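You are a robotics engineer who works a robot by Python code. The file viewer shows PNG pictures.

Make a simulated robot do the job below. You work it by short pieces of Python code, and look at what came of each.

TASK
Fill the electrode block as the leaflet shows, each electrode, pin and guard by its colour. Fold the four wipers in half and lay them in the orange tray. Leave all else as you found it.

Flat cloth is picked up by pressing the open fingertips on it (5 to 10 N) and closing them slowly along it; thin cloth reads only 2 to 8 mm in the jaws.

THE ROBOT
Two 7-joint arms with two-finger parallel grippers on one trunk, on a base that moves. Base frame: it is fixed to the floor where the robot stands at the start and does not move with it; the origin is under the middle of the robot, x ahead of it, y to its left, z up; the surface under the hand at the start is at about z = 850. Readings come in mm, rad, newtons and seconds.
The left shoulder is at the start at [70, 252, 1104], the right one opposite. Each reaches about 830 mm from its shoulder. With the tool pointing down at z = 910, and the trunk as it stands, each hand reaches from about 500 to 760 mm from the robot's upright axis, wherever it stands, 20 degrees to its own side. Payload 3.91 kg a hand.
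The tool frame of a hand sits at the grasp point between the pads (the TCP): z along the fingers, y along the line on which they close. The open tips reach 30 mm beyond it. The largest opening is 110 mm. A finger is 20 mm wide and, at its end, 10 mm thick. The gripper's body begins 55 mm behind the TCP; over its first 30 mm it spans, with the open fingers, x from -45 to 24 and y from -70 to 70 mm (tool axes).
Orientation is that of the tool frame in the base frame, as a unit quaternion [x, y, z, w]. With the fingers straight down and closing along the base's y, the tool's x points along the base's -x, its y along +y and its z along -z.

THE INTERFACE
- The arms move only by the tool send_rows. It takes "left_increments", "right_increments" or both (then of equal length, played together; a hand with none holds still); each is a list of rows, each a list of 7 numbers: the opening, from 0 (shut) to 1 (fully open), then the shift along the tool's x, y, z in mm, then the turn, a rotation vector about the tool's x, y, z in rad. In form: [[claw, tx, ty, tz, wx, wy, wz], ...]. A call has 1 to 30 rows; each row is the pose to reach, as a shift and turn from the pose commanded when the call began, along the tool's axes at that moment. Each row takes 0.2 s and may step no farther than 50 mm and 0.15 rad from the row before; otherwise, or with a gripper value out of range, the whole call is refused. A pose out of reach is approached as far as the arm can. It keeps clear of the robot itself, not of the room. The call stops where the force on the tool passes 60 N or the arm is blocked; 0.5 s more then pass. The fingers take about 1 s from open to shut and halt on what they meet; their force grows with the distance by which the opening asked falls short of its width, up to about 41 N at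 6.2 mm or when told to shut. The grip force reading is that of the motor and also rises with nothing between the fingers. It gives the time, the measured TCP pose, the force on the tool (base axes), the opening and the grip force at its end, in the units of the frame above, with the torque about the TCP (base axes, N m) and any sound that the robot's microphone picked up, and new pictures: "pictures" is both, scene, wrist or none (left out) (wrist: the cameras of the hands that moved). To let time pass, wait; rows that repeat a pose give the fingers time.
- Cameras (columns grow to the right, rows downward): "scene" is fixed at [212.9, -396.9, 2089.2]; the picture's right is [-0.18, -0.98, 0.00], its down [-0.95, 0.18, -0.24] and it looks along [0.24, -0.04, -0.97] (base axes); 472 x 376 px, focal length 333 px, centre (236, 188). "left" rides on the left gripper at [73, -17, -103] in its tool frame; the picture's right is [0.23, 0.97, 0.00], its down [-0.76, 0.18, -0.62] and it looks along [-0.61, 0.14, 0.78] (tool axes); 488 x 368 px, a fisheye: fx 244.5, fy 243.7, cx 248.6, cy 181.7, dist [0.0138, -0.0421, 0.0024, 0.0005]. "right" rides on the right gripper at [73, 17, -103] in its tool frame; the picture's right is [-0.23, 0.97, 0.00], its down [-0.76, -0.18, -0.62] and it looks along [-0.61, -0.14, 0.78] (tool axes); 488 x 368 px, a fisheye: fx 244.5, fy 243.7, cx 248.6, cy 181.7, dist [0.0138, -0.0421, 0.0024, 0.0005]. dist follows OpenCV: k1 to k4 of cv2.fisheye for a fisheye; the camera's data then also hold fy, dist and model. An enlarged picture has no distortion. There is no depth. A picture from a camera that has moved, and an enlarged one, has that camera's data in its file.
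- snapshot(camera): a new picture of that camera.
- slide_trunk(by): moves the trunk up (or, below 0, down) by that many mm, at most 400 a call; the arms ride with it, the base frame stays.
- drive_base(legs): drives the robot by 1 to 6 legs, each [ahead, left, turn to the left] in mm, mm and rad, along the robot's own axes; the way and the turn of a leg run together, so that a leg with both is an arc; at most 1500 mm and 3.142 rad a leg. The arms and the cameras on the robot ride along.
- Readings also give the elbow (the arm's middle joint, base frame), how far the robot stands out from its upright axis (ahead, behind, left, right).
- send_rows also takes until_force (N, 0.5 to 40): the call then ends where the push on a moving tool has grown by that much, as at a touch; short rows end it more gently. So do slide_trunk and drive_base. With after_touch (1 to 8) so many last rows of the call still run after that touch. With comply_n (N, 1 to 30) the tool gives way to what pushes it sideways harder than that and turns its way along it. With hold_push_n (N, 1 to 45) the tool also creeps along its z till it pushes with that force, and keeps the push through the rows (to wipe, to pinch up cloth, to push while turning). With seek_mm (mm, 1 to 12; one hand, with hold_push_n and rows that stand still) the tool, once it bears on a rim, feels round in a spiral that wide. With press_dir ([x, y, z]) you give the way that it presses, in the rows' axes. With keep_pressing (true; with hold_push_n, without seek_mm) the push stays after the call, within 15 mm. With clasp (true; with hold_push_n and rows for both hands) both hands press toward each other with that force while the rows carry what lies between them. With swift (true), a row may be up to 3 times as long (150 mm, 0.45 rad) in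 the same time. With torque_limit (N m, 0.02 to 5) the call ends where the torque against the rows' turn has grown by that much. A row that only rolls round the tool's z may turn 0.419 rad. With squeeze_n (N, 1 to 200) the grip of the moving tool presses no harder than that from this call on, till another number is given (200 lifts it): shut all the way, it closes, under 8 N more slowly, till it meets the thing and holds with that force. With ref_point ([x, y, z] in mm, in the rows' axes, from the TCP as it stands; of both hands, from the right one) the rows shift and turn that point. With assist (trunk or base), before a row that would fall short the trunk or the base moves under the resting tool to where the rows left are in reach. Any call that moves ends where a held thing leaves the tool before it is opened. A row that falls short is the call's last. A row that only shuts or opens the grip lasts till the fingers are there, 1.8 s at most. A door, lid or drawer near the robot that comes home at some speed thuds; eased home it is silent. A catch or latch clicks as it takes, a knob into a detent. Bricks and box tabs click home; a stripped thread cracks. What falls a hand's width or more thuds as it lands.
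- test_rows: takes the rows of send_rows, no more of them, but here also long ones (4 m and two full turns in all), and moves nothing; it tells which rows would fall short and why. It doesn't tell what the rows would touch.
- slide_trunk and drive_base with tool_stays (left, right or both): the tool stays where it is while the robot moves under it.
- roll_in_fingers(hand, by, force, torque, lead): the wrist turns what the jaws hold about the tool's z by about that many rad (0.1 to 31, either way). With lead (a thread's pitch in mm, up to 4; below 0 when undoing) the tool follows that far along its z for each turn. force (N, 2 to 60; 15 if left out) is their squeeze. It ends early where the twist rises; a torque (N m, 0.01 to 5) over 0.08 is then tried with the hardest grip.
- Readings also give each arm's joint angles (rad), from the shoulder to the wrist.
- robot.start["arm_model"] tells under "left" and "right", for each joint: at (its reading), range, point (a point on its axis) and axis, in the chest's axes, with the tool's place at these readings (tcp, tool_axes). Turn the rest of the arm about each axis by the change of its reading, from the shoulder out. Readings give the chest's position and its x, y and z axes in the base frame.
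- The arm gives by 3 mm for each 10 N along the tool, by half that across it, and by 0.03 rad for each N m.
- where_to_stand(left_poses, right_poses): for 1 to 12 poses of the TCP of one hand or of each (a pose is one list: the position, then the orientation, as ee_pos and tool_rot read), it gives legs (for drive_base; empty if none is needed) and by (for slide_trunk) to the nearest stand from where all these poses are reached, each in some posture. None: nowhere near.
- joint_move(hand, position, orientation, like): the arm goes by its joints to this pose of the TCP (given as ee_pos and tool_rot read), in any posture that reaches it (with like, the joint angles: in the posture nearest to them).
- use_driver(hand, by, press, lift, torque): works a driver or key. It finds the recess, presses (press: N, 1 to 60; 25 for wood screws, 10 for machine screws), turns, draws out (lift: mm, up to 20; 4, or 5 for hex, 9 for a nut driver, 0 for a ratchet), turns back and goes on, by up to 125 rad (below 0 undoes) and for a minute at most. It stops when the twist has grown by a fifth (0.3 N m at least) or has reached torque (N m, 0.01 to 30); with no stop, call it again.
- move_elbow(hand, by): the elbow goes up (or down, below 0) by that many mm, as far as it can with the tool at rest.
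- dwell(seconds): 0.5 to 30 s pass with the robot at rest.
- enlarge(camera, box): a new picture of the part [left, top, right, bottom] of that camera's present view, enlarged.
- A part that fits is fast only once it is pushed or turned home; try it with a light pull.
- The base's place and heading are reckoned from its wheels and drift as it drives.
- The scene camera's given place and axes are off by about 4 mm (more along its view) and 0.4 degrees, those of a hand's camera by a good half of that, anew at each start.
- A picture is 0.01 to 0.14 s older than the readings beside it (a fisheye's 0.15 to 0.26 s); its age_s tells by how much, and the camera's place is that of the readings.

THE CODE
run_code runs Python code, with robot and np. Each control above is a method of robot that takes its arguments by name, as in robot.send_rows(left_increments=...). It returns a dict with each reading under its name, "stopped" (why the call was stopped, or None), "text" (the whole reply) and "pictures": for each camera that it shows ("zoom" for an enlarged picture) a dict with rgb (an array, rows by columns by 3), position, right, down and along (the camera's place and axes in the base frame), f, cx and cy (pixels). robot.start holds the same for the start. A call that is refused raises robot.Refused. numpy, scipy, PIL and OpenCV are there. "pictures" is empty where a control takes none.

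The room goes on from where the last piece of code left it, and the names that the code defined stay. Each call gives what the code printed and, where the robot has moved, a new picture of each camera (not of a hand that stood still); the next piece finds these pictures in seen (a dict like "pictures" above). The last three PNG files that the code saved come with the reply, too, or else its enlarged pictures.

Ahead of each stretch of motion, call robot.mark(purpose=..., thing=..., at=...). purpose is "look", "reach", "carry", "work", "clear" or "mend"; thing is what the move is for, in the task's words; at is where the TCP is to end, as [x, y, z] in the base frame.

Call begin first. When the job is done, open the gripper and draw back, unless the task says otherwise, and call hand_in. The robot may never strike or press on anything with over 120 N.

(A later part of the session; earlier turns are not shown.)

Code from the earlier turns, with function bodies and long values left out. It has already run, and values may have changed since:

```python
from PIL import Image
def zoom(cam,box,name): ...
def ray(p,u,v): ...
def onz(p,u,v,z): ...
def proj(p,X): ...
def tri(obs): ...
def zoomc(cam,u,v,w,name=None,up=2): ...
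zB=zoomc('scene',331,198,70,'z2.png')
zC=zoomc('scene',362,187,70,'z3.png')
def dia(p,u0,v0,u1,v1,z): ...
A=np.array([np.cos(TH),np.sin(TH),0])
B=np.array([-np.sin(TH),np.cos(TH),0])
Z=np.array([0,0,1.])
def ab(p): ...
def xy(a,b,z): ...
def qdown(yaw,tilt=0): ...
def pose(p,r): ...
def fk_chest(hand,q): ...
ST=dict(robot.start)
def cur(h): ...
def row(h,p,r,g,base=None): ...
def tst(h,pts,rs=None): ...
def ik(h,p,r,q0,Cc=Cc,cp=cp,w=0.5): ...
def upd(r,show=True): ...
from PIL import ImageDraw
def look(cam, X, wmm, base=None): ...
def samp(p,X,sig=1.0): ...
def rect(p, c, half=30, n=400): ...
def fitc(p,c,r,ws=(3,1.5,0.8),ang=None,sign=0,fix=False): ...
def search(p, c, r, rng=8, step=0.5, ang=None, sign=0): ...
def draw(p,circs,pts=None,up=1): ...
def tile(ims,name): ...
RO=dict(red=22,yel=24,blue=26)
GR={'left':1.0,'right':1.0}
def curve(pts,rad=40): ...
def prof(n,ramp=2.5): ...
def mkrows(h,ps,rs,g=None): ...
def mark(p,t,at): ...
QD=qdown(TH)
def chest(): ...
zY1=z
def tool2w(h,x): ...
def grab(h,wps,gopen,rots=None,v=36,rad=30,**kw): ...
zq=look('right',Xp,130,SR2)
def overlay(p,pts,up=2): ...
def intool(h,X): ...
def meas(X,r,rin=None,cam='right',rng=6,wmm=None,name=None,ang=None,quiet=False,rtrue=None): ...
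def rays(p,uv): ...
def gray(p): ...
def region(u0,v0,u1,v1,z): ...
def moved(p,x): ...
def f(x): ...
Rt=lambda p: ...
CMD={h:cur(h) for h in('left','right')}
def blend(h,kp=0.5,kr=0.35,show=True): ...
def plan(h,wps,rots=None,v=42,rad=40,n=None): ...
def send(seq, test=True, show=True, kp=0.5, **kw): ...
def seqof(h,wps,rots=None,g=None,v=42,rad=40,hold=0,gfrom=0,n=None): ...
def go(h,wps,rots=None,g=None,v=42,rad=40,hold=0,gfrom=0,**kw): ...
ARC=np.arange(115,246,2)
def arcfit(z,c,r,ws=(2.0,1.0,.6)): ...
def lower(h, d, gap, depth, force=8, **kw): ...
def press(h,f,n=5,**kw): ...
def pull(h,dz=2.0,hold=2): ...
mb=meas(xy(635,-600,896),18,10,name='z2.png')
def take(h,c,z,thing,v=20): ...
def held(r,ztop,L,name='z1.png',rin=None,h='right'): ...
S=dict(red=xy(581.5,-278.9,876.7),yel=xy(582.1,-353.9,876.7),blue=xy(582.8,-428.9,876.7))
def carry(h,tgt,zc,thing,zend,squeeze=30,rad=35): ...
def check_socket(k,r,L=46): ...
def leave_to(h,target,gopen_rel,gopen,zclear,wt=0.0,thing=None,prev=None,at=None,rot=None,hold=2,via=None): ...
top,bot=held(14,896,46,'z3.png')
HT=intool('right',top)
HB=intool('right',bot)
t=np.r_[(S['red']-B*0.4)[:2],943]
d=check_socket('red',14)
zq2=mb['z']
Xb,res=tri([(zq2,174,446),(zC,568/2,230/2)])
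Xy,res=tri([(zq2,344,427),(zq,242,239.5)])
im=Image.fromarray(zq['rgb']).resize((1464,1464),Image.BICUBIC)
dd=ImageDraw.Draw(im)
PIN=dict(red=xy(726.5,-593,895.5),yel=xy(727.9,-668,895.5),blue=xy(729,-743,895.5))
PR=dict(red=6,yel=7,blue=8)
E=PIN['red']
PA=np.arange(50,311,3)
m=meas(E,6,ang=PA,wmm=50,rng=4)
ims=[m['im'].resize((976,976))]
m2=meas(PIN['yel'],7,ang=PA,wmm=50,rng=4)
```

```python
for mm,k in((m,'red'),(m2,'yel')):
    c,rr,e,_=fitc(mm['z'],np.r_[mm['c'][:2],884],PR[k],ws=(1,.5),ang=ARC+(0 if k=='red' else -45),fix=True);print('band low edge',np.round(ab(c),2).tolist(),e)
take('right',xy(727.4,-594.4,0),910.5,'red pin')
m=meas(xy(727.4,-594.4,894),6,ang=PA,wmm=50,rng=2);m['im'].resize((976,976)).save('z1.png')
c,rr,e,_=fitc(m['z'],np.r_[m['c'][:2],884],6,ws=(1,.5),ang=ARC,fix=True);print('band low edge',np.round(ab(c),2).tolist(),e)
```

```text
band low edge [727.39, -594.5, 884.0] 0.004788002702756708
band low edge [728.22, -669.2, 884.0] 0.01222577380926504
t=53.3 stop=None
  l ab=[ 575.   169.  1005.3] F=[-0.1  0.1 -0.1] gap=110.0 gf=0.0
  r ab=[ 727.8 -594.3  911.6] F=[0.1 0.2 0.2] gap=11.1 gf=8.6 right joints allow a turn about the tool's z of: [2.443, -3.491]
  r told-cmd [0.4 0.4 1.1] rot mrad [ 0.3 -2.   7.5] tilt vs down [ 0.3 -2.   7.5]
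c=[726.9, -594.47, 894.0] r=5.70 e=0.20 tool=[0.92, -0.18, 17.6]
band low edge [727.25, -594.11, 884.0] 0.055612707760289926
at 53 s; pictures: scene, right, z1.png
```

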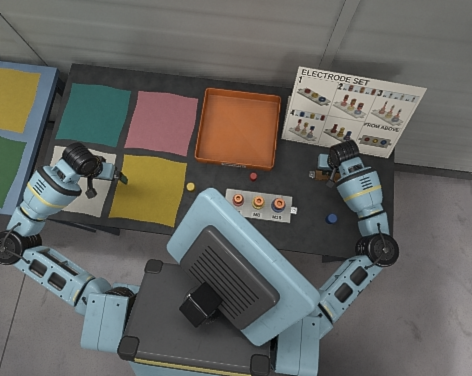

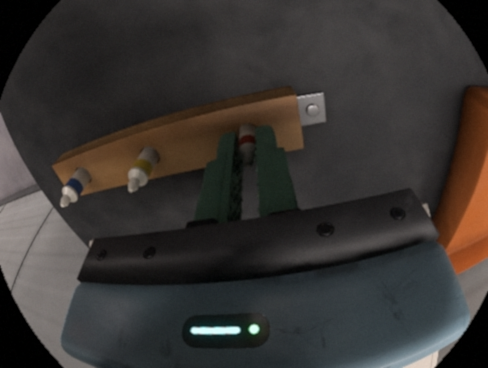

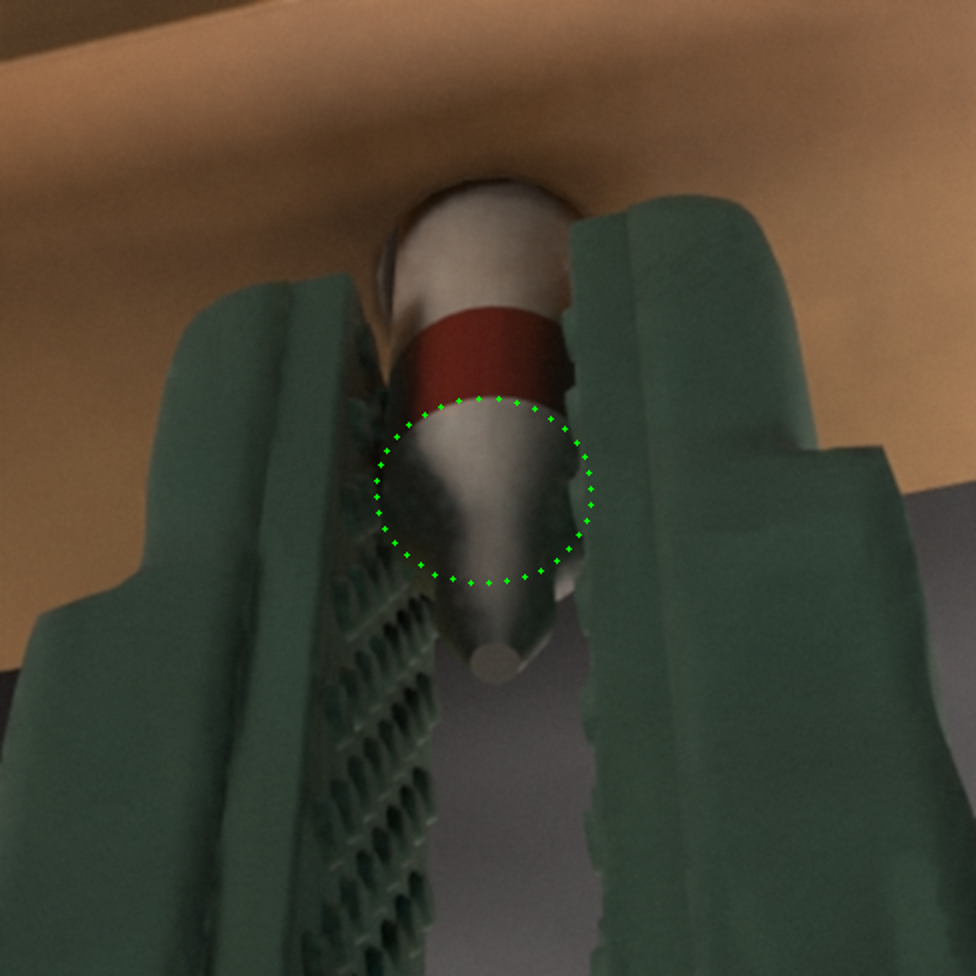

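```python
PB=intool('right',c);print(PB)
EL=dict(red=xy(581.6,-279.1,905.5),yel=xy(582.6,-354.4,906.4),blue=xy(584,-429.7,906.5));ER=dict(red=14,yel=16,blue=18)
t=np.r_[EL['red'][:2],984]
carry('right',t,992,'red pin',942,squeeze=20,rad=30)
def check_pin(k):
    r=PR[k];zb=look('right',tool2w('right',[5,0,50]),70)
    c1,_,e,_=fitc(zb,tool2w('right',PB),r,ws=(1,.5),ang=np.arange(135,226,3),fix=True);print('band',np.round(intool('right',c1),2).tolist(),round(e,3))
    mm=meas(EL[k],ER[k],ang=np.arange(75,286,3),rng=3)
    c,_,e,_=fitc(mm['z'],mm['c'],ER[k],ws=(.8,.5),ang=np.arange(75,286,3),fix=True);print('electrode',np.round(ab(c),2).tolist(),round(e,3))
    ax=intool('right',c1)
    draw(zb,[(c1,r),(c,ER[k])]+[(tool2w('right',np.r_[ax[:2],PB[2]+dz]),r) for dz in (30,)],up=2).save('z1.png')
    return c1,c,zb
c1,ce,zb=check_pin('red')
```

```text
[ 0.6  0.2 27.6]
t=56.4 stop=None
  l ab=[ 574.9  168.9 1005.2] F=[0. 0. 0.] gap=110.0 gf=0.1
  r ab=[ 581.3 -278.6  984.4] F=[ 0.  -0.2 -0.1] gap=10.8 gf=19.0 right joints allow a turn about the tool's z of: [1.571, -4.363]
  r told-cmd [-0.3  0.5  0.4] rot mrad [-2.6  3.6 -0.4] tilt vs down [-2.6  3.6 -0.4]
band [0.82, 0.03, 27.6] 0.009
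c=[578.35, -278.32, 905.5] r=13.77 e=0.04 tool=[2.71, 0.51, 78.91]
electrode [578.6, -278.42, 905.5] 0.092
at 56 s; pictures: scene, right, z1.png
```

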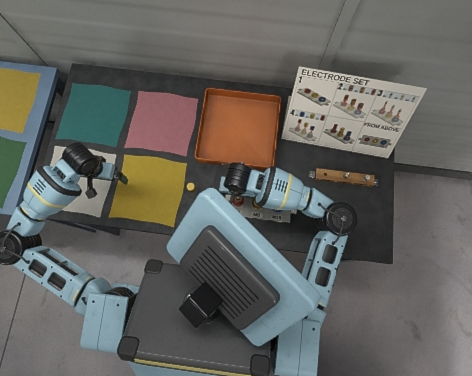

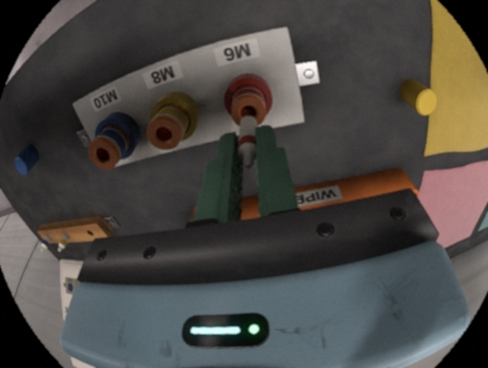

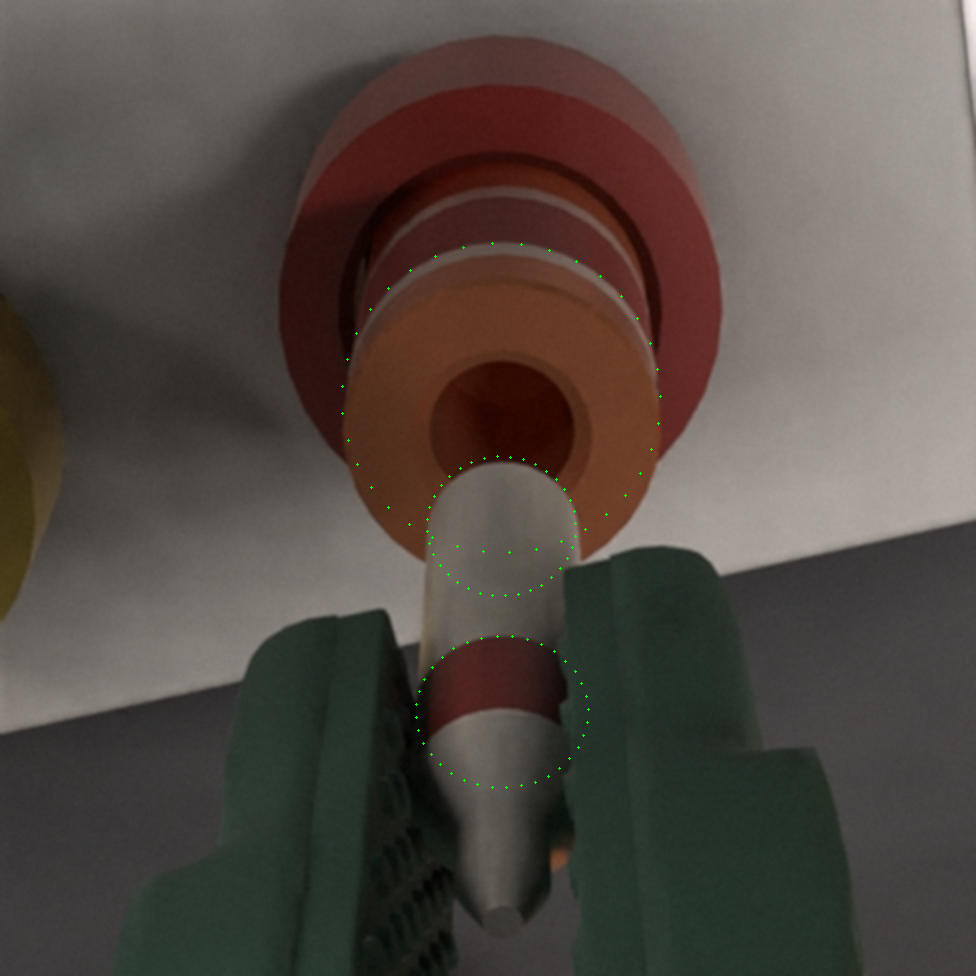

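```python
FAR=np.r_[np.arange(40,111,3),np.arange(250,321,3)]
def check_pin(k,L=29):
    r=PR[k];zb=look('right',tool2w('right',[5,0,50]),75)
    c1,_,e,_=fitc(zb,tool2w('right',PB),r,ws=(1,.5),ang=np.arange(135,226,3),fix=True);print('band',np.round(intool('right',c1),2).tolist(),round(e,3))
    c2,_,e,_=fitc(zb,tool2w('right',intool('right',c1)+[0,0,L]),r,ws=(1,.5),ang=np.arange(105,256,3),fix=True);print('foot',np.round(intool('right',c2),2).tolist(),np.round(ab(c2),2).tolist(),round(e,3))
    an=np.arange(85,276,3);cs=search(zb,np.r_[EL[k][:2],876.7],RO[k],2.5,ang=an);cs,rs_,e,_=fitc(zb,cs,RO[k],ws=(1,.5),ang=an);print('socket',np.round(ab(cs),2).tolist(),round(rs_,2),round(e,3))
    c,_,e,_=fitc(zb,np.r_[cs[:2],EL[k][2]-0.5],ER[k],ws=(1,.5),ang=FAR,fix=True);print('electrode',np.round(ab(c),2).tolist(),round(e,3))
    cb,rb_,e,_=fitc(zb,np.r_[cs[:2],EL[k][2]-1.6],r+.4,ws=(.8,.5),ang=np.arange(80,281,3));print('bore',np.round(ab(cb),2).tolist(),round(rb_,2),round(e,3))
    draw(zb,[(c1,r),(c2,r),(c,ER[k]),(cs,rs_),(cb,rb_)],up=2).save('z1.png')
    return c2,c,cs,cb
foot,ce,cs,cb=check_pin('red')
```

```text
band [0.77, 0.08, 27.6] 0.006
foot [0.71, 0.17, 56.6] [580.43, -278.61, 927.8] 0.004
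socket [581.23, -279.19, 876.7] 21.97 0.044
electrode [581.79, -279.04, 905.0] 0.06
bore [581.72, -279.08, 903.9] 6.48 0.005
at 56 s; pictures: z1.png
```

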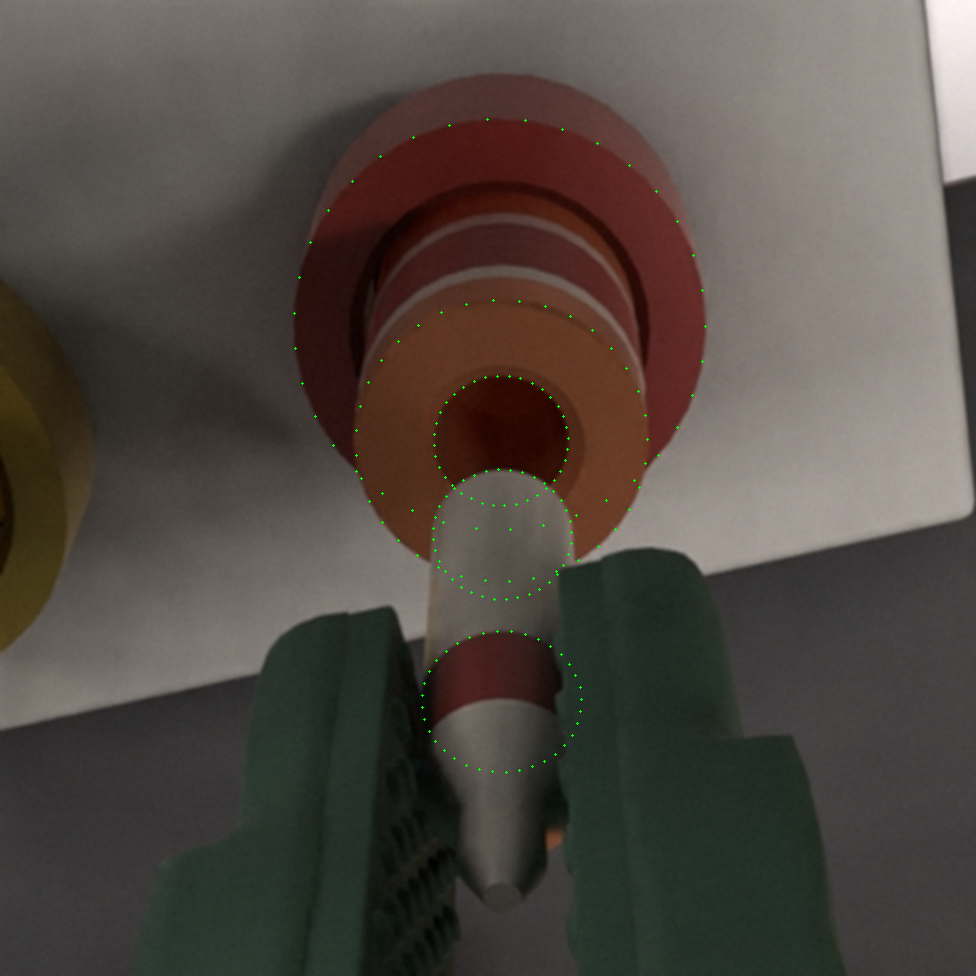

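```python
d=cb-foot-A*0.1
r=lower('right',d,17,33,force=9)
print('pin foot',tool2w('right',[0,0,57.5])[2],'tips',tool2w('right',[0,0,30])[2])
Image.fromarray(look('right',tool2w('right',[0,0,30]),70)['rgb']).save('z1.png')
```

```text
t=59.4 stop=stopped in row 10 (right hand): the force on the tool changed by as much as was asked; the commanded pose now lies on the row's line, as far along as the tool got
  l ab=[ 574.9  169.1 1005.3] F=[0.1 0.  0. ] gap=110.0 gf=0.0
  r ab=[ 582.6 -279.5  940.1] F=[ 0.2 -0.3  0.7] gap=10.8 gf=19.1 right joints allow a turn about the tool's z of: [1.571, -4.363] stopped in row 10 (right hand): the force on the tool changed by as much as was asked; the commanded pose now lies on the row's line, as far along as the tool got
  r told-cmd [0. 0. 0.] rot mrad [ 0.6  0.7 -0.3] tilt vs down [-0.3  2.  -0.4]
pin foot 882.6001149447117 tips 910.1000599711539
at 59 s; pictures: scene, right, z1.png
```

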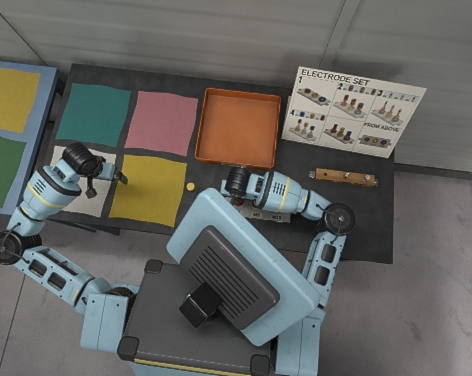

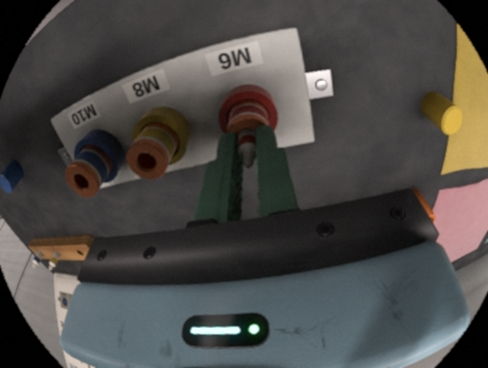

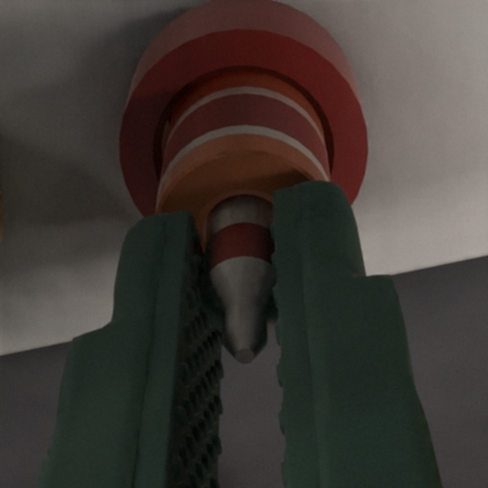

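```python
def leave_to(h,target,gopen_rel,gopen,zclear,wt=0.0,thing=None,prev=None,at=None,rot=None,hold=2,zin=None):
    pt=cur(h)[0];r=CMD[h][1]
    relief=max(0,(ST[h+'_ft_force'][2]+wt*0.5)/2.1);CMD[h]=(pt-Z*relief,r)
    mark('clear',prev,pt)
    send({h:[(pt,r,GR[h]),(pt,r,gopen_rel/110)] if relief>1 else [(pt,r,gopen_rel/110)]},show=False,kp=0.5);p=CMD[h][0]
    if target is None: return
    mark('reach',thing,at if at is not None else target)
    zin=zclear if zin is None else zin
    wps=[np.r_[p[:2],zclear],np.r_[target[:2],zin],target] if zin>target[2]+3 else [np.r_[p[:2],zclear],target]
    return go(h,wps,QD if rot is None else rot,g=gopen/110,gfrom=3,hold=hold,rad=28)
E=xy(728.3,-669.6,910.5)
leave_to('right',E,26,30,990,thing='yellow pin',prev='red pin',zin=972)
def pinpos(k,X):
    z=look('right',np.r_[X[:2],890],50)
    c=search(z,np.r_[X[:2],895.5],PR[k],3,ang=PA);c,rr,e,_=fitc(z,c,PR[k],ws=(1,.5),ang=PA)
    c2,_,e2,_=fitc(z,np.r_[c[:2],884],PR[k],ws=(1.2,.5),ang=np.arange(130,231,3),fix=True)
    print('shoulder',np.round(ab(c),2).tolist(),round(rr,2),round(e,2),'band',np.round(ab(c2),2).tolist(),round(e2,3),'tool',np.round(intool('right',c2),2).tolist())
    draw(z,[(c,rr),(c2,PR[k])],up=2).save('z1.png');return c,c2
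c,c2=pinpos('yel',E)
zz=look('right',xy(729.5,-744.5,890),50);cB=search(zz,xy(729.5,-744.5,895.5),8,3,ang=PA-45);cB,rr,e,_=fitc(zz,cB,8,ws=(1,.5),ang=PA-45);print('blue',ab(cB),rr,e);draw(zz,[(cB,rr)]).save('z2.png')
```

```text
t=63.3 stop=None
  l ab=[ 575.   169.  1005.4] F=[0.  0.2 0.2] gap=110.0 gf=0.0
  r ab=[ 728.9 -669.8  910.9] F=[0.3 0.  0.2] gap=29.8 gf=0.0 right joints allow a turn about the tool's z of: [2.618, -3.142]
  r told-cmd [ 0.6 -0.2  0.4] rot mrad [ 0.3 -2.  -0.4] tilt vs down [ 0.3 -2.  -0.4]
shoulder [726.76, -669.34, 895.5] 7.21 0.06 band [727.38, -669.47, 884.0] 0.001 tool [1.55, 0.34, 26.9]
blue [ 728.4 -744.8  895.5] 8.063837153280522 0.00855391540748407
at 63 s; pictures: scene, right, z1.png, z2.png
```

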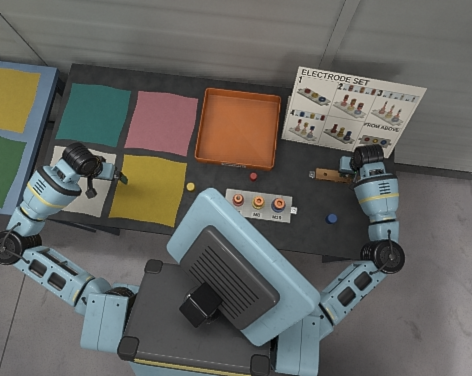

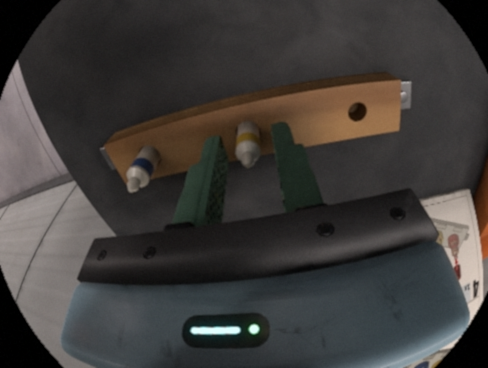

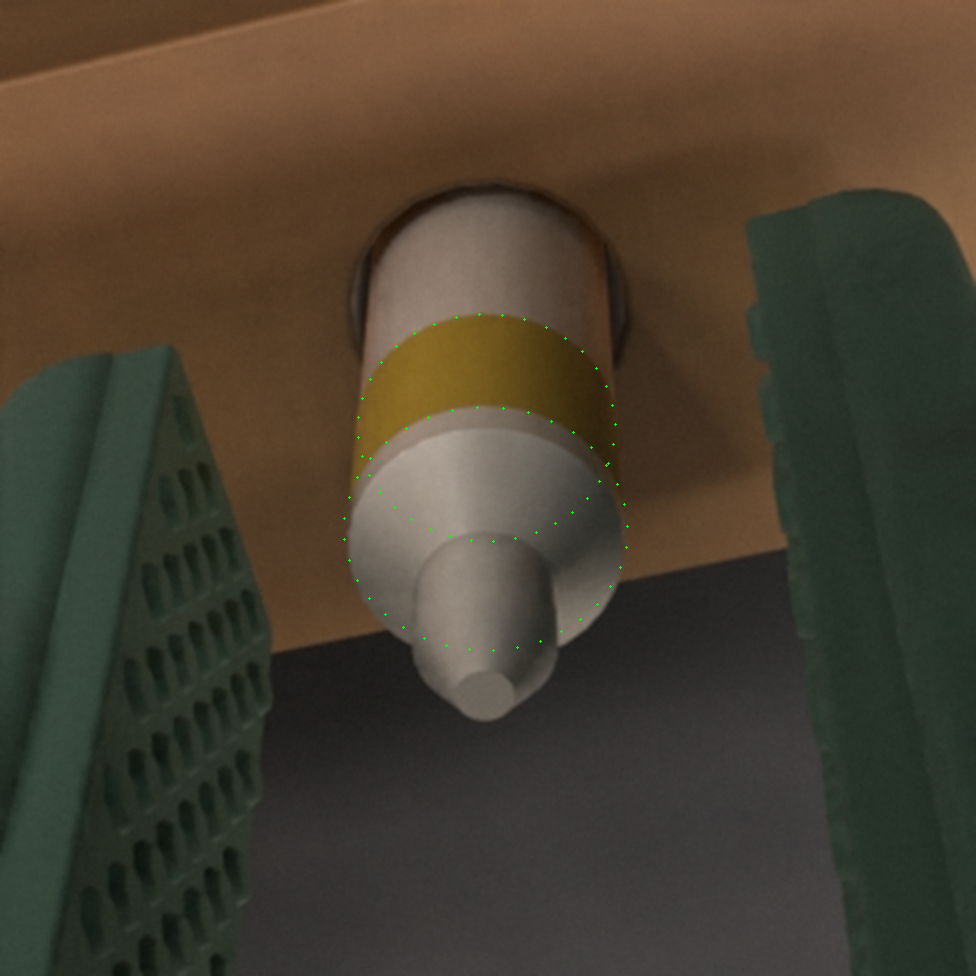

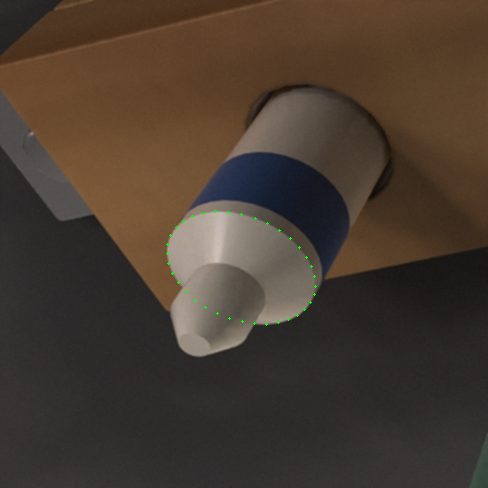

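```python
def take(h,c,z,thing,v=20):
    g=np.r_[(c-B*0.3)[:2],z];mark('reach',thing,g)
    far=np.linalg.norm(g-CMD[h][0])>4
    s=seqof(h,[g],QD,v=v,hold=1 if far else 0);s.append((g,QD,0.0))
    return send({h:s},squeeze_n=7)
def pinheld(k):
    z=look('right',tool2w('right',[0,0,22]),50);p=cur('right')[0]
    c2,_,e2,_=fitc(z,np.r_[p[:2],884],PR[k],ws=(1.5,.5),ang=np.arange(135,226,3),fix=True)
    draw(z,[(c2,PR[k])]).save('z2.png');pb=intool('right',c2);print('held band',pb,round(e2,3));return pb
take('right',xy(727.5,-669.5,0),910.5,'yellow pin')
PB=pinheld('yel');assert np.abs(PB[:2]).max()<1.6
carry('right',np.r_[EL['yel'][:2],978],988,'yellow pin',940,squeeze=20,rad=30)
foot,ce,cs,cb=check_pin('yel')
```

```text
t=65.0 stop=None
  l ab=[ 575.   169.  1005.3] F=[-0.1  0.1  0.3] gap=110.0 gf=0.1
  r ab=[ 728.  -669.6  910.3] F=[0.2 0.  0.2] gap=13.0 gf=9.2 right joints allow a turn about the tool's z of: [2.618, -3.142]
  r told-cmd [ 0.5  0.2 -0.2] rot mrad [ 0.6 -4.  -0.4] tilt vs down [ 0.6 -4.  -0.4]
held band [-0.   0.3 26.3] 0.01
t=68.1 stop=None
  l ab=[ 575.   168.9 1005.4] F=[0.1 0.3 0.3] gap=110.0 gf=0.1
  r ab=[ 582.2 -354.3  977.5] F=[-0.1 -0.1 -0.3] gap=12.8 gf=19.0 right joints allow a turn about the tool's z of: [1.571, -4.189]
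  r told-cmd [-0.4  0.1 -0.5] rot mrad [ 1.7  2.3 -2.4] tilt vs down [ 1.7  2.3 -2.4]
band [-0.02, 0.28, 26.3] 0.012
foot [-0.02, 0.33, 55.3] [582.08, -353.93, 922.2] 0.004
socket [581.5, -353.61, 876.7] 23.85 0.044
electrode [581.07, -354.11, 905.9] 0.047
bore [581.33, -354.19, 904.8] 7.4 0.006
at 68 s; pictures: scene, right, z2.png, z1.png
```

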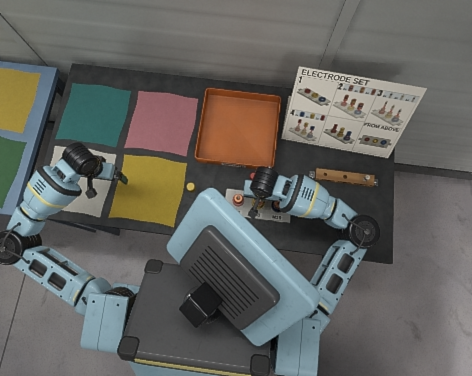

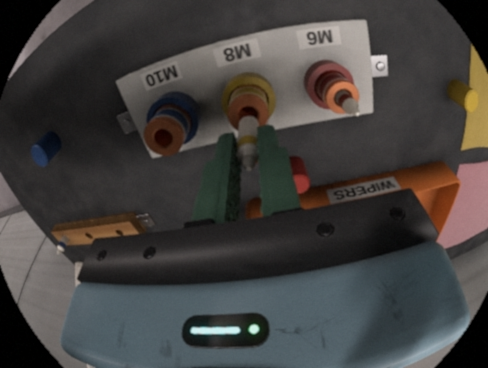

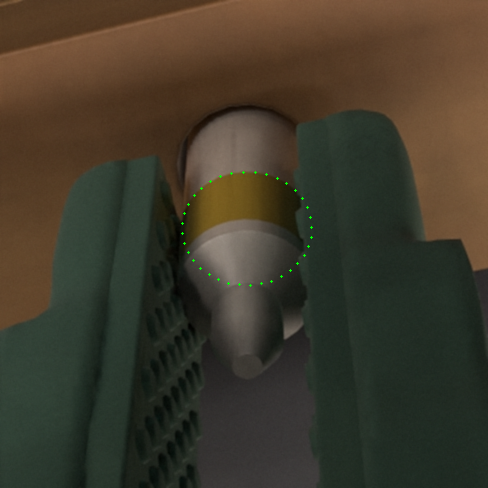

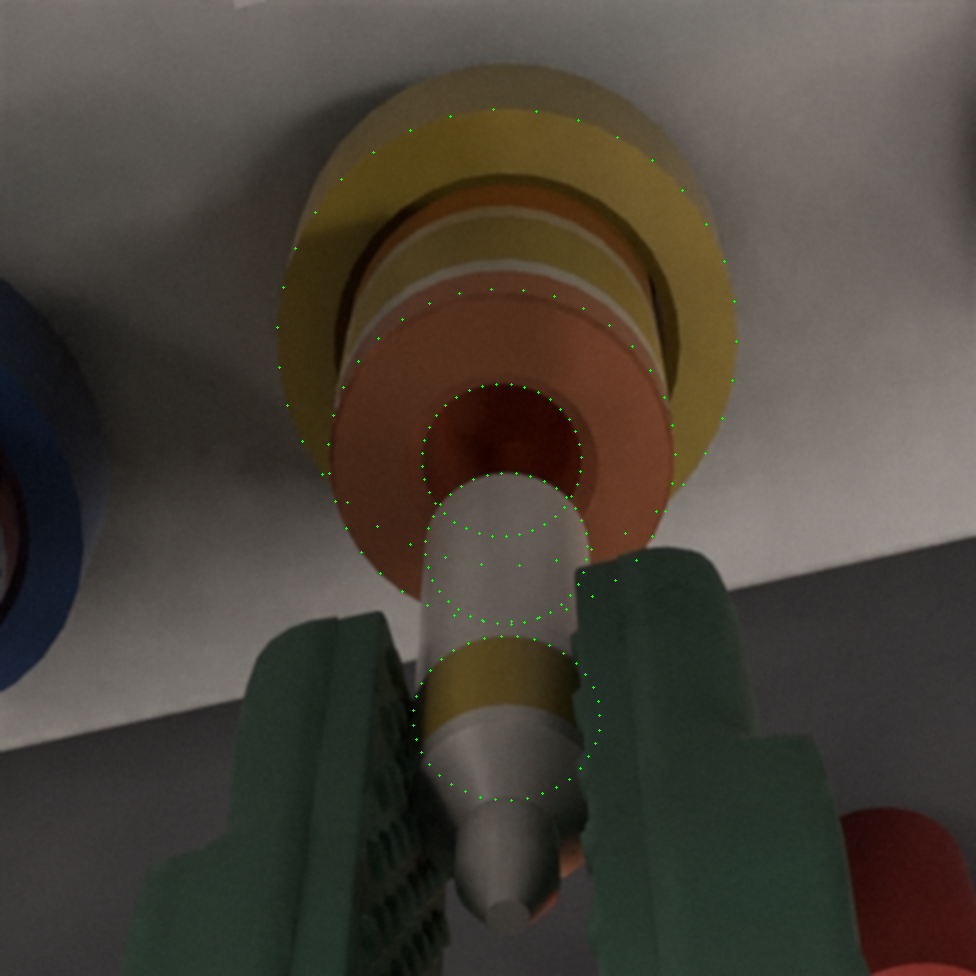

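```python
d=cb-foot+A*0.2
r=lower('right',d,11,33,force=9)
zf=tool2w('right',[0,0,PB[2]+29.9])[2];print('pin foot',zf)
Image.fromarray(look('right',tool2w('right',[0,0,30]),70)['rgb']).save('z3.png')
assert zf<884.5
E=xy(728.2,-745,910.5)
leave_to('right',E,28,32,990,thing='blue pin',prev='yellow pin',zin=970)
c,c2=pinpos('blue',E)
```

```text
t=71.0 stop=stopped in row 10 (right hand): the force on the tool changed by as much as was asked; the commanded pose now lies on the row's line, as far along as the tool got
  l ab=[ 574.8  169.1 1005.3] F=[0.1 0.1 0.2] gap=110.0 gf=0.0
  r ab=[ 581.8 -354.9  939.1] F=[ 0.4 -0.6  0.9] gap=12.8 gf=18.4 right joints allow a turn about the tool's z of: [1.571, -4.189] stopped in row 10 (right hand): the force on the tool changed by as much as was asked; the commanded pose now lies on the row's line, as far along as the tool got
  r told-cmd [0. 0. 0.] rot mrad [ 3.1  1.8 -1.6] tilt vs down [ 3.6  2.6 -2.4]
pin foot 882.9001136663362
t=74.9 stop=None
  l ab=[ 575.   169.1 1005.3] F=[ 0.1 -0.1  0.1] gap=110.0 gf=0.1
  r ab=[ 729.7 -744.5  911.8] F=[-0.1 -0.1  0.1] gap=31.8 gf=0.0 right joints allow a turn about the tool's z of: [2.967, -2.967]
  r told-cmd [1.5 0.5 1.3] rot mrad [-1.7 -2.3  1.6] tilt vs down [-1.7 -2.3  1.6]
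shoulder [728.5, -743.86, 895.5] 8.26 0.07 band [729.06, -744.01, 884.0] 0.002 tool [0.7, 0.52, 27.8]
at 75 s; pictures: scene, right, z3.png, z1.png
```

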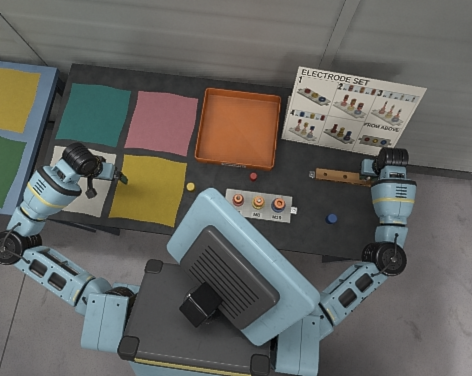

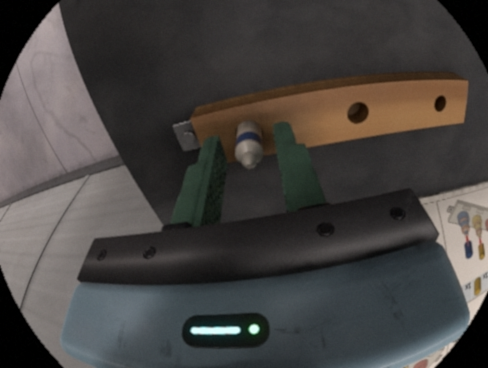

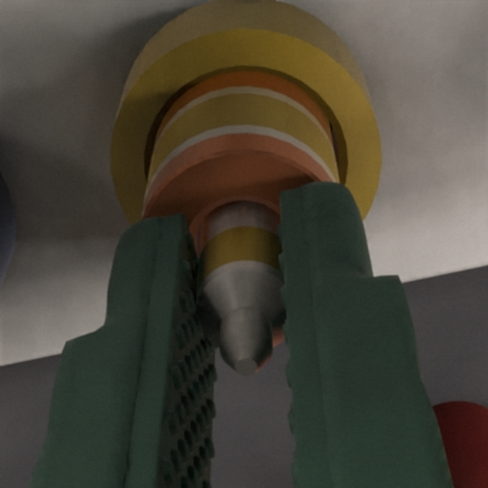

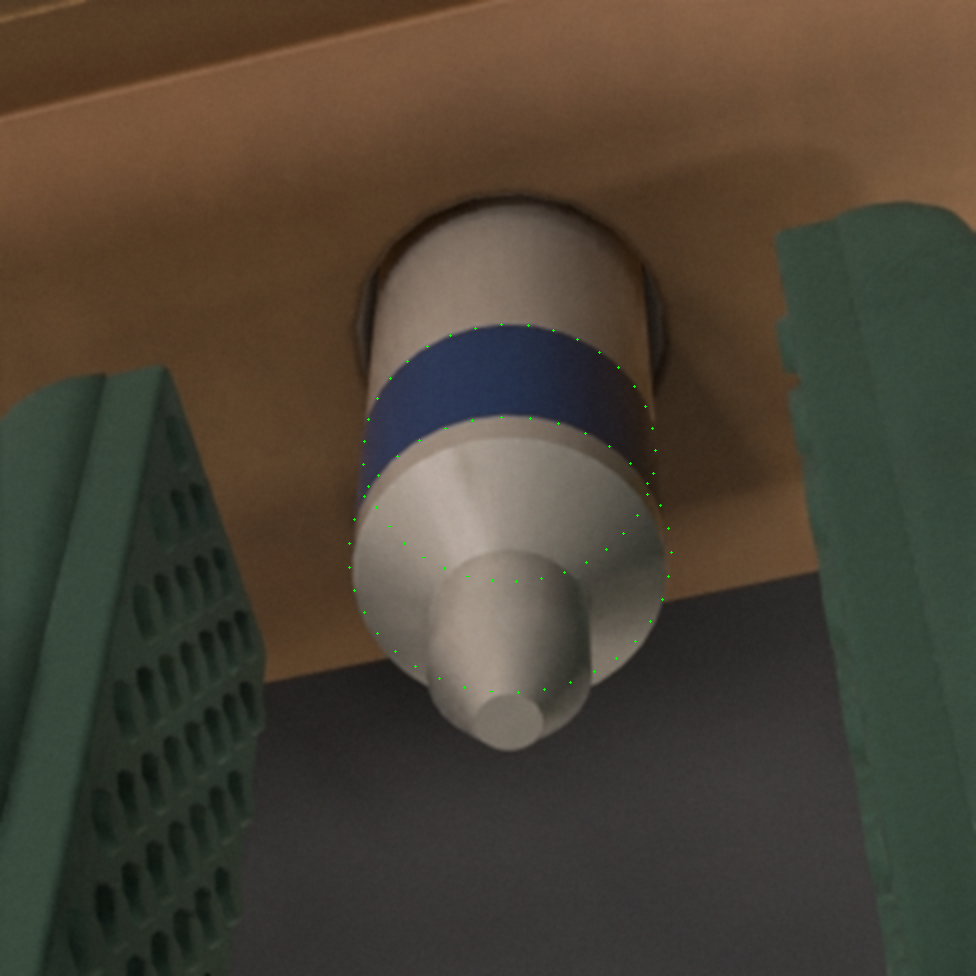

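```python
p,r=CMD['right'];send({'right':[(p,r,0.0)]},squeeze_n=7)
PB=pinheld('blue');assert np.abs(PB[:2]).max()<1.6
carry('right',np.r_[(EL['blue']-A*0.3)[:2],978],986,'blue pin',940,squeeze=20,rad=30)
foot,ce,cs,cb=check_pin('blue')
```

```text
t=76.4 stop=None
  l ab=[ 575.   169.  1005.3] F=[ 0.1 -0.2  0.1] gap=110.0 gf=0.1
  r ab=[ 729.7 -744.6  911.8] F=[-0.1  0.2 -0.1] gap=15.1 gf=8.9 right joints allow a turn about the tool's z of: [2.967, -2.967]
  r told-cmd [0.8 0.2 0.6] rot mrad [-1.1 -1.5  1. ] tilt vs down [-1.7 -2.3  1.6]
held band [ 1.2  0.2 27.8] 0.003
t=79.6 stop=None
  l ab=[ 575.   169.  1005.3] F=[0.  0.1 0.2] gap=110.0 gf=0.1
  r ab=[ 583.2 -429.8  978. ] F=[-0.1 -0.2 -0.4] gap=14.8 gf=18.8 right joints allow a turn about the tool's z of: [1.745, -4.189]
  r told-cmd [-0.5 -0.1  0. ] rot mrad [1.7 2.3 1.6] tilt vs down [1.7 2.3 1.6]
band [0.7, 0.35, 27.8] 0.009
foot [0.65, 0.43, 56.8] [582.47, -429.25, 921.21] 0.005
socket [584.44, -429.36, 876.7] 25.96 0.032
electrode [585.24, -429.43, 906.0] 0.05
bore [585.34, -429.49, 904.9] 8.43 0.027
at 80 s; pictures: scene, right, z2.png, z1.png
```

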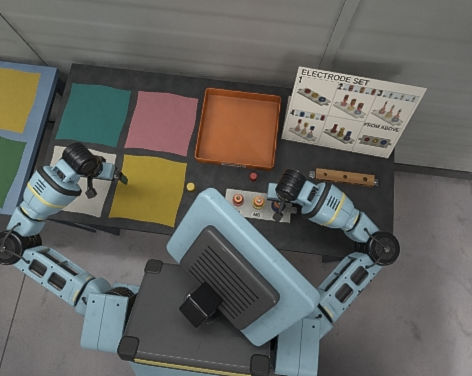

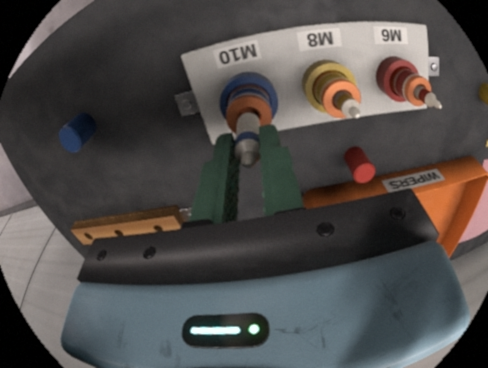

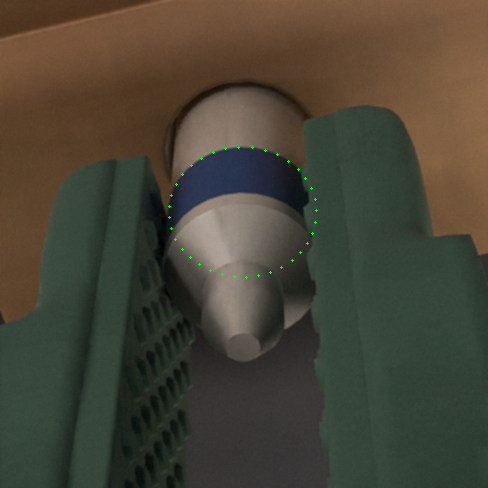

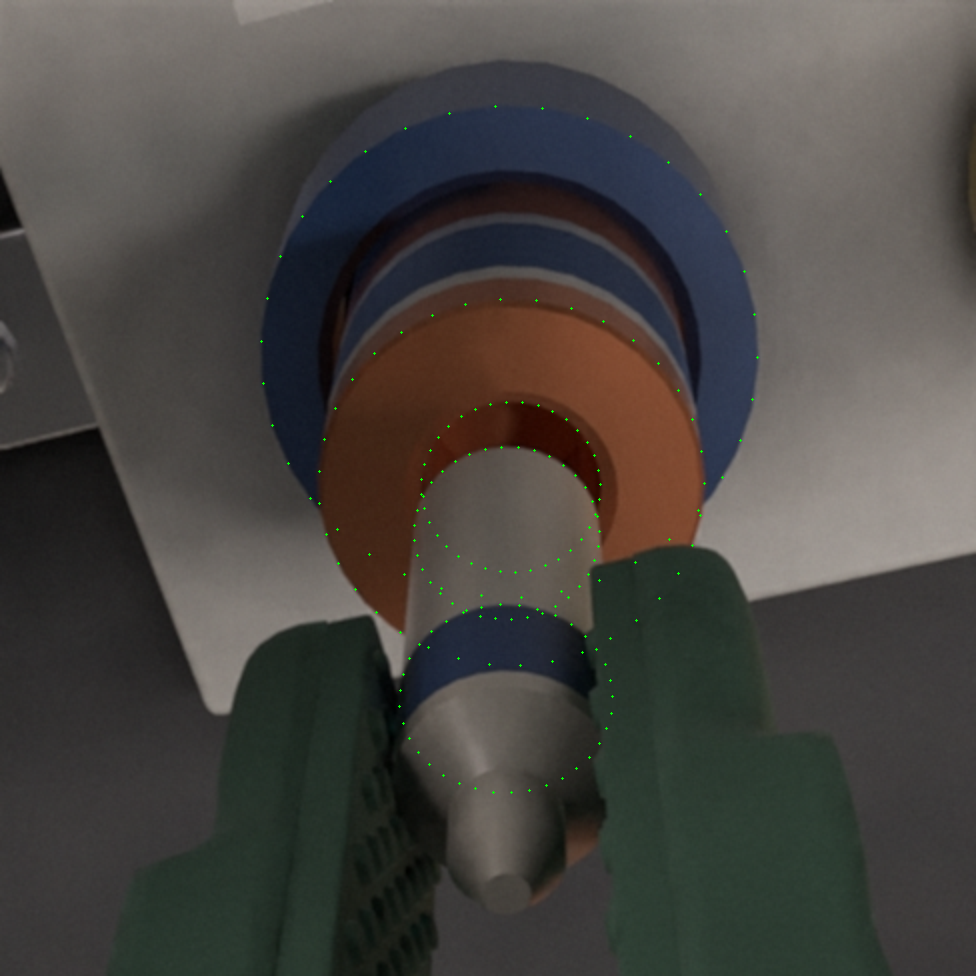

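```python
GB1=look('right',xy(558,-626,872),75);GR1=look('right',xy(677,-323,872),70)
d=cb-foot-A*0.3
r=lower('right',d,10,33,force=9)
zf=tool2w('right',[0,0,PB[2]+29.9])[2];print('pin foot',zf)
Image.fromarray(look('right',tool2w('right',[0,0,30]),70)['rgb']).save('z3.png')
GB2=look('right',xy(558,-626,872),75)
ims=[]
for z,X,rr0 in((GB1,xy(558,-626,887),15.5),(GB2,xy(558,-626,887),15.5),(GR1,xy(677,-323,887),11.5)):
    c=search(z,X,rr0,6);c,rr,e,_=fitc(z,c,rr0,ws=(1,.5));print(np.round(ab(c),2).tolist(),round(rr,2),round(e,2))
    ims.append(draw(z,[(c,rr),(c-Z*38,rr0+1.5)]))
tile(ims,'z1.png')
```

```text
t=82.4 stop=stopped in row 10 (right hand): the force on the tool changed by as much as was asked; the commanded pose now lies on the row's line, as far along as the tool got
  l ab=[ 574.9  169.1 1005.3] F=[0. 0. 0.] gap=110.0 gf=0.0
  r ab=[ 585.5 -429.9  940.5] F=[ 0.2 -0.2  1.1] gap=14.8 gf=19.9 right joints allow a turn about the tool's z of: [1.745, -4.189] stopped in row 10 (right hand): the force on the tool changed by as much as was asked; the commanded pose now lies on the row's line, as far along as the tool got
  r told-cmd [0. 0. 0.] rot mrad [ 1.1  1.5 -1. ] tilt vs down [ 1.7  2.3 -0.4]
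pin foot 882.8030612060971
[560.52, -626.15, 887.0] 14.84 0.05
[559.66, -626.71, 887.0] 14.89 0.05
[680.34, -323.05, 887.0] 11.08 0.05
at 82 s; pictures: scene, right, z3.png, z1.png
```

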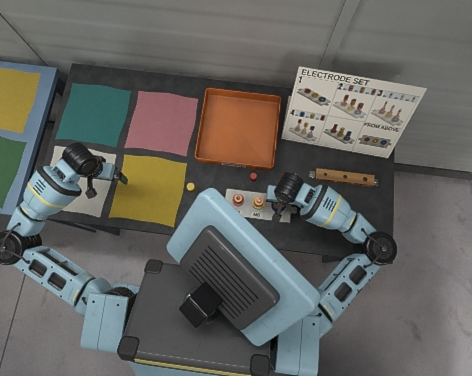

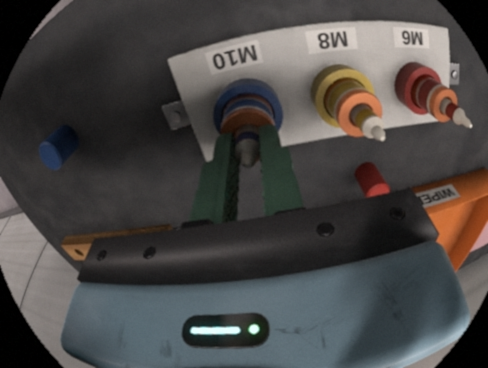

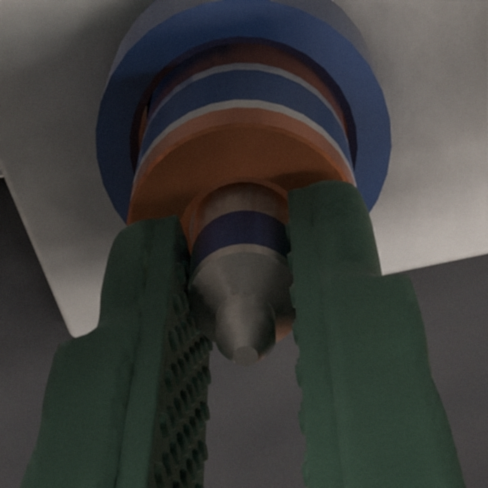

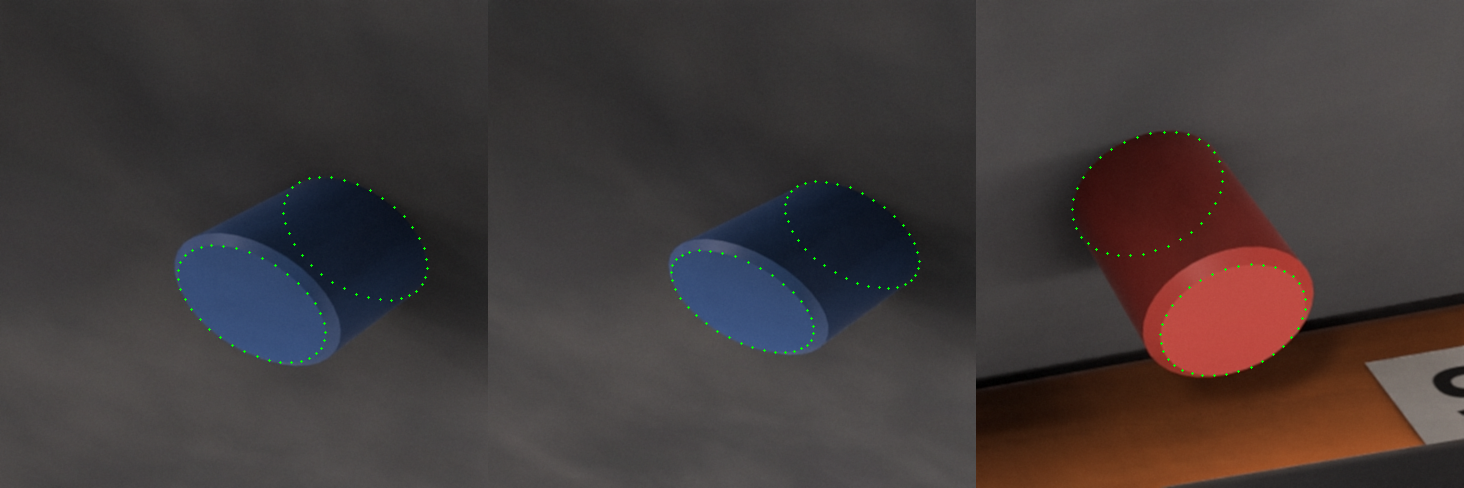

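```python
GRAD=dict(red=13,yel=15,blue=17)
E=xy(560.2,-627.3,894.5)
leave_to('right',E,28,48,985,thing='blue guard',prev='blue pin',zin=955)
def guardpos(k,X,ztop=886.8,name='z1.png',rng=4):
    z=look('right',np.r_[X[:2],ztop-14],2*GRAD[k]+48);r=GRAD[k]
    c=search(z,np.r_[X[:2],ztop],r-2,rng);c,rr,e,_=fitc(z,c,r-2,ws=(.8,.5))
    c2,_,e2,_=fitc(z,c-Z*38,r,ws=(1.2,.5),ang=ARC,fix=True)
    print('top',np.round(ab(c),2).tolist(),round(rr,2),round(e,2),'tool',np.round(intool('right',c),2).tolist(),'foot',np.round(ab(c2),2).tolist(),round(e2,3),'tool',np.round(intool('right',c2),2).tolist())
    draw(z,[(c,rr),(c2,r)]).save(name);return c,c2
c,c2=guardpos('blue',E)
```

```text
t=85.2 stop=None
  l ab=[ 575.   169.  1005.3] F=[-0.2  0.2  0.2] gap=110.0 gf=0.1
  r ab=[ 560.6 -628.   895.3] F=[-0.2  0.1 -0.1] gap=47.9 gf=0.0 right joints allow a turn about the tool's z of: [2.269, -3.665]
  r told-cmd [ 0.4 -0.7  0.8] rot mrad [-3.6 -2.6  1.6] tilt vs down [-3.6 -2.6  1.6]
top [559.63, -628.55, 886.8] 14.95 0.04 tool [1.02, -0.56, 8.5] foot [559.82, -628.42, 848.8] 0.006 tool [0.93, -0.29, 46.5]
at 85 s; pictures: scene, right, z1.png
```

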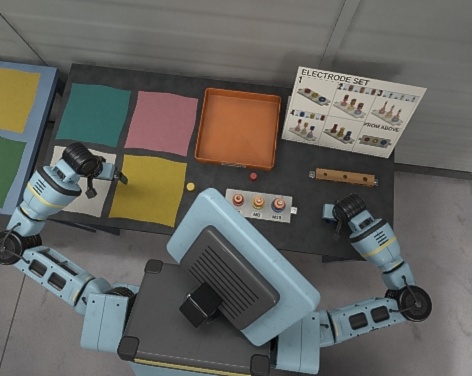

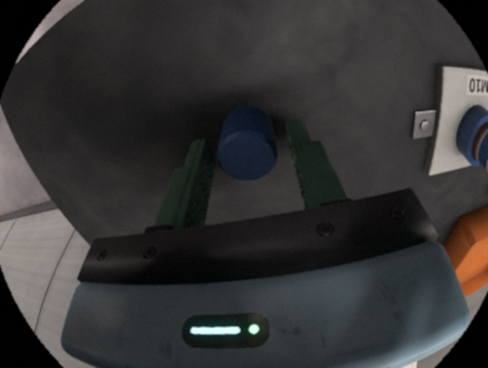

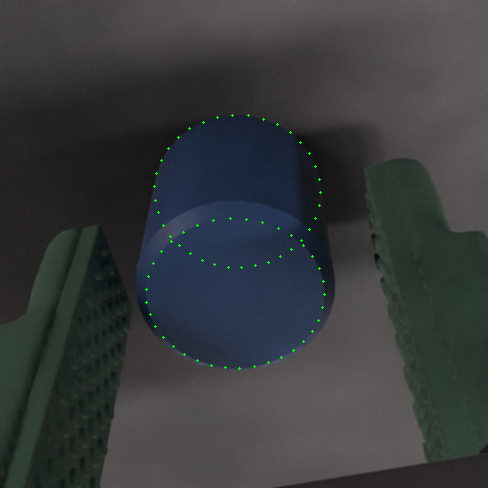

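```python
take('right',xy(559.7,-628.5,0),894.7,'blue guard')
c,c2=guardpos('blue',cur('right')[0],name='z2.png',rng=2)
GT=intool('right',c);GF=intool('right',c2)
assert np.abs(GT[:2]).max()<1.6 and np.abs((GT-GF)[:2]).max()<1.0
EL['blue']=xy(585.0,-429.5,906.2);EL['yel']=xy(581.5,-354.1,906.2);EL['red']=xy(581.6,-279.1,905.8)
carry('right',np.r_[(EL['blue']-B*.3)[:2],994],1002,'blue guard',953,squeeze=18,rad=45)
def check_guard(k):
    r=GRAD[k];zb=look('right',tool2w('right',[8,0,58]),90)
    c1,_,e,_=fitc(zb,tool2w('right',GT),r-2,ws=(1,.5),fix=True);print('top',np.round(intool('right',c1),2).tolist(),round(e,3))
    c2,_,e,_=fitc(zb,tool2w('right',GF),r,ws=(1,.5),ang=ARC,fix=True);print('foot',np.round(intool('right',c2),2).tolist(),np.round(ab(c2),2).tolist(),round(e,3))
    an=np.arange(95,266,3);cs=search(zb,np.r_[EL[k][:2],876.7],RO[k],2.5,ang=an);cs,rs_,e,_=fitc(zb,cs,RO[k],ws=(1,.5),ang=an,fix=True);print('socket',np.round(ab(cs),2).tolist(),round(rs_,2),round(e,3))
    c,_,e,_=fitc(zb,np.r_[cs[:2],EL[k][2]+8],PR[k],ws=(1.2,.5),ang=np.arange(120,241,3),fix=True);print('pin band',np.round(ab(c),2).tolist(),round(e,3))
    draw(zb,[(c1,r-2),(c2,r),(c,PR[k]),(cs,rs_)],up=2).save('z1.png')
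    return c2,c,cs
foot,cpin,cs=check_guard('blue')
```

```text
t=86.7 stop=None
  l ab=[ 574.9  169.1 1005.3] F=[-0.1  0.2  0.1] gap=110.0 gf=0.1
  r ab=[ 559.9 -629.1  895.8] F=[-0.1  0.   2.7] gap=33.3 gf=6.3 right joints allow a turn about the tool's z of: [2.269, -3.665]
  r told-cmd [ 0.2 -0.3  1.1] rot mrad [-3.6 -2.6  1.6] tilt vs down [-3.6 -2.6  1.6]
top [559.84, -628.78, 886.8] 15.0 0.01 tool [0.04, 0.4, 9.0] foot [559.95, -628.67, 848.8] 0.004 tool [0.04, 0.65, 47.0]
t=89.2 stop=None
  l ab=[ 574.9  168.9 1005.3] F=[0.2 0.  0.2] gap=110.0 gf=0.1
  r ab=[ 585.6 -429.9  993.6] F=[ 0.1 -0.2 -0.4] gap=33.0 gf=14.8 right joints allow a turn about the tool's z of: [1.745, -4.189]
  r told-cmd [ 0.6 -0.1 -0.4] rot mrad [-0.9  5.9  1.6] tilt vs down [-0.9  5.9  1.6]
top [-0.14, 0.44, 9.0] 0.044
foot [-0.0, 0.72, 47.0] [585.31, -429.19, 946.6] 0.051
socket [583.79, -429.07, 876.7] 26 0.046
pin band [584.46, -429.12, 914.2] 0.007
at 89 s; pictures: scene, right, z2.png, z1.png
```

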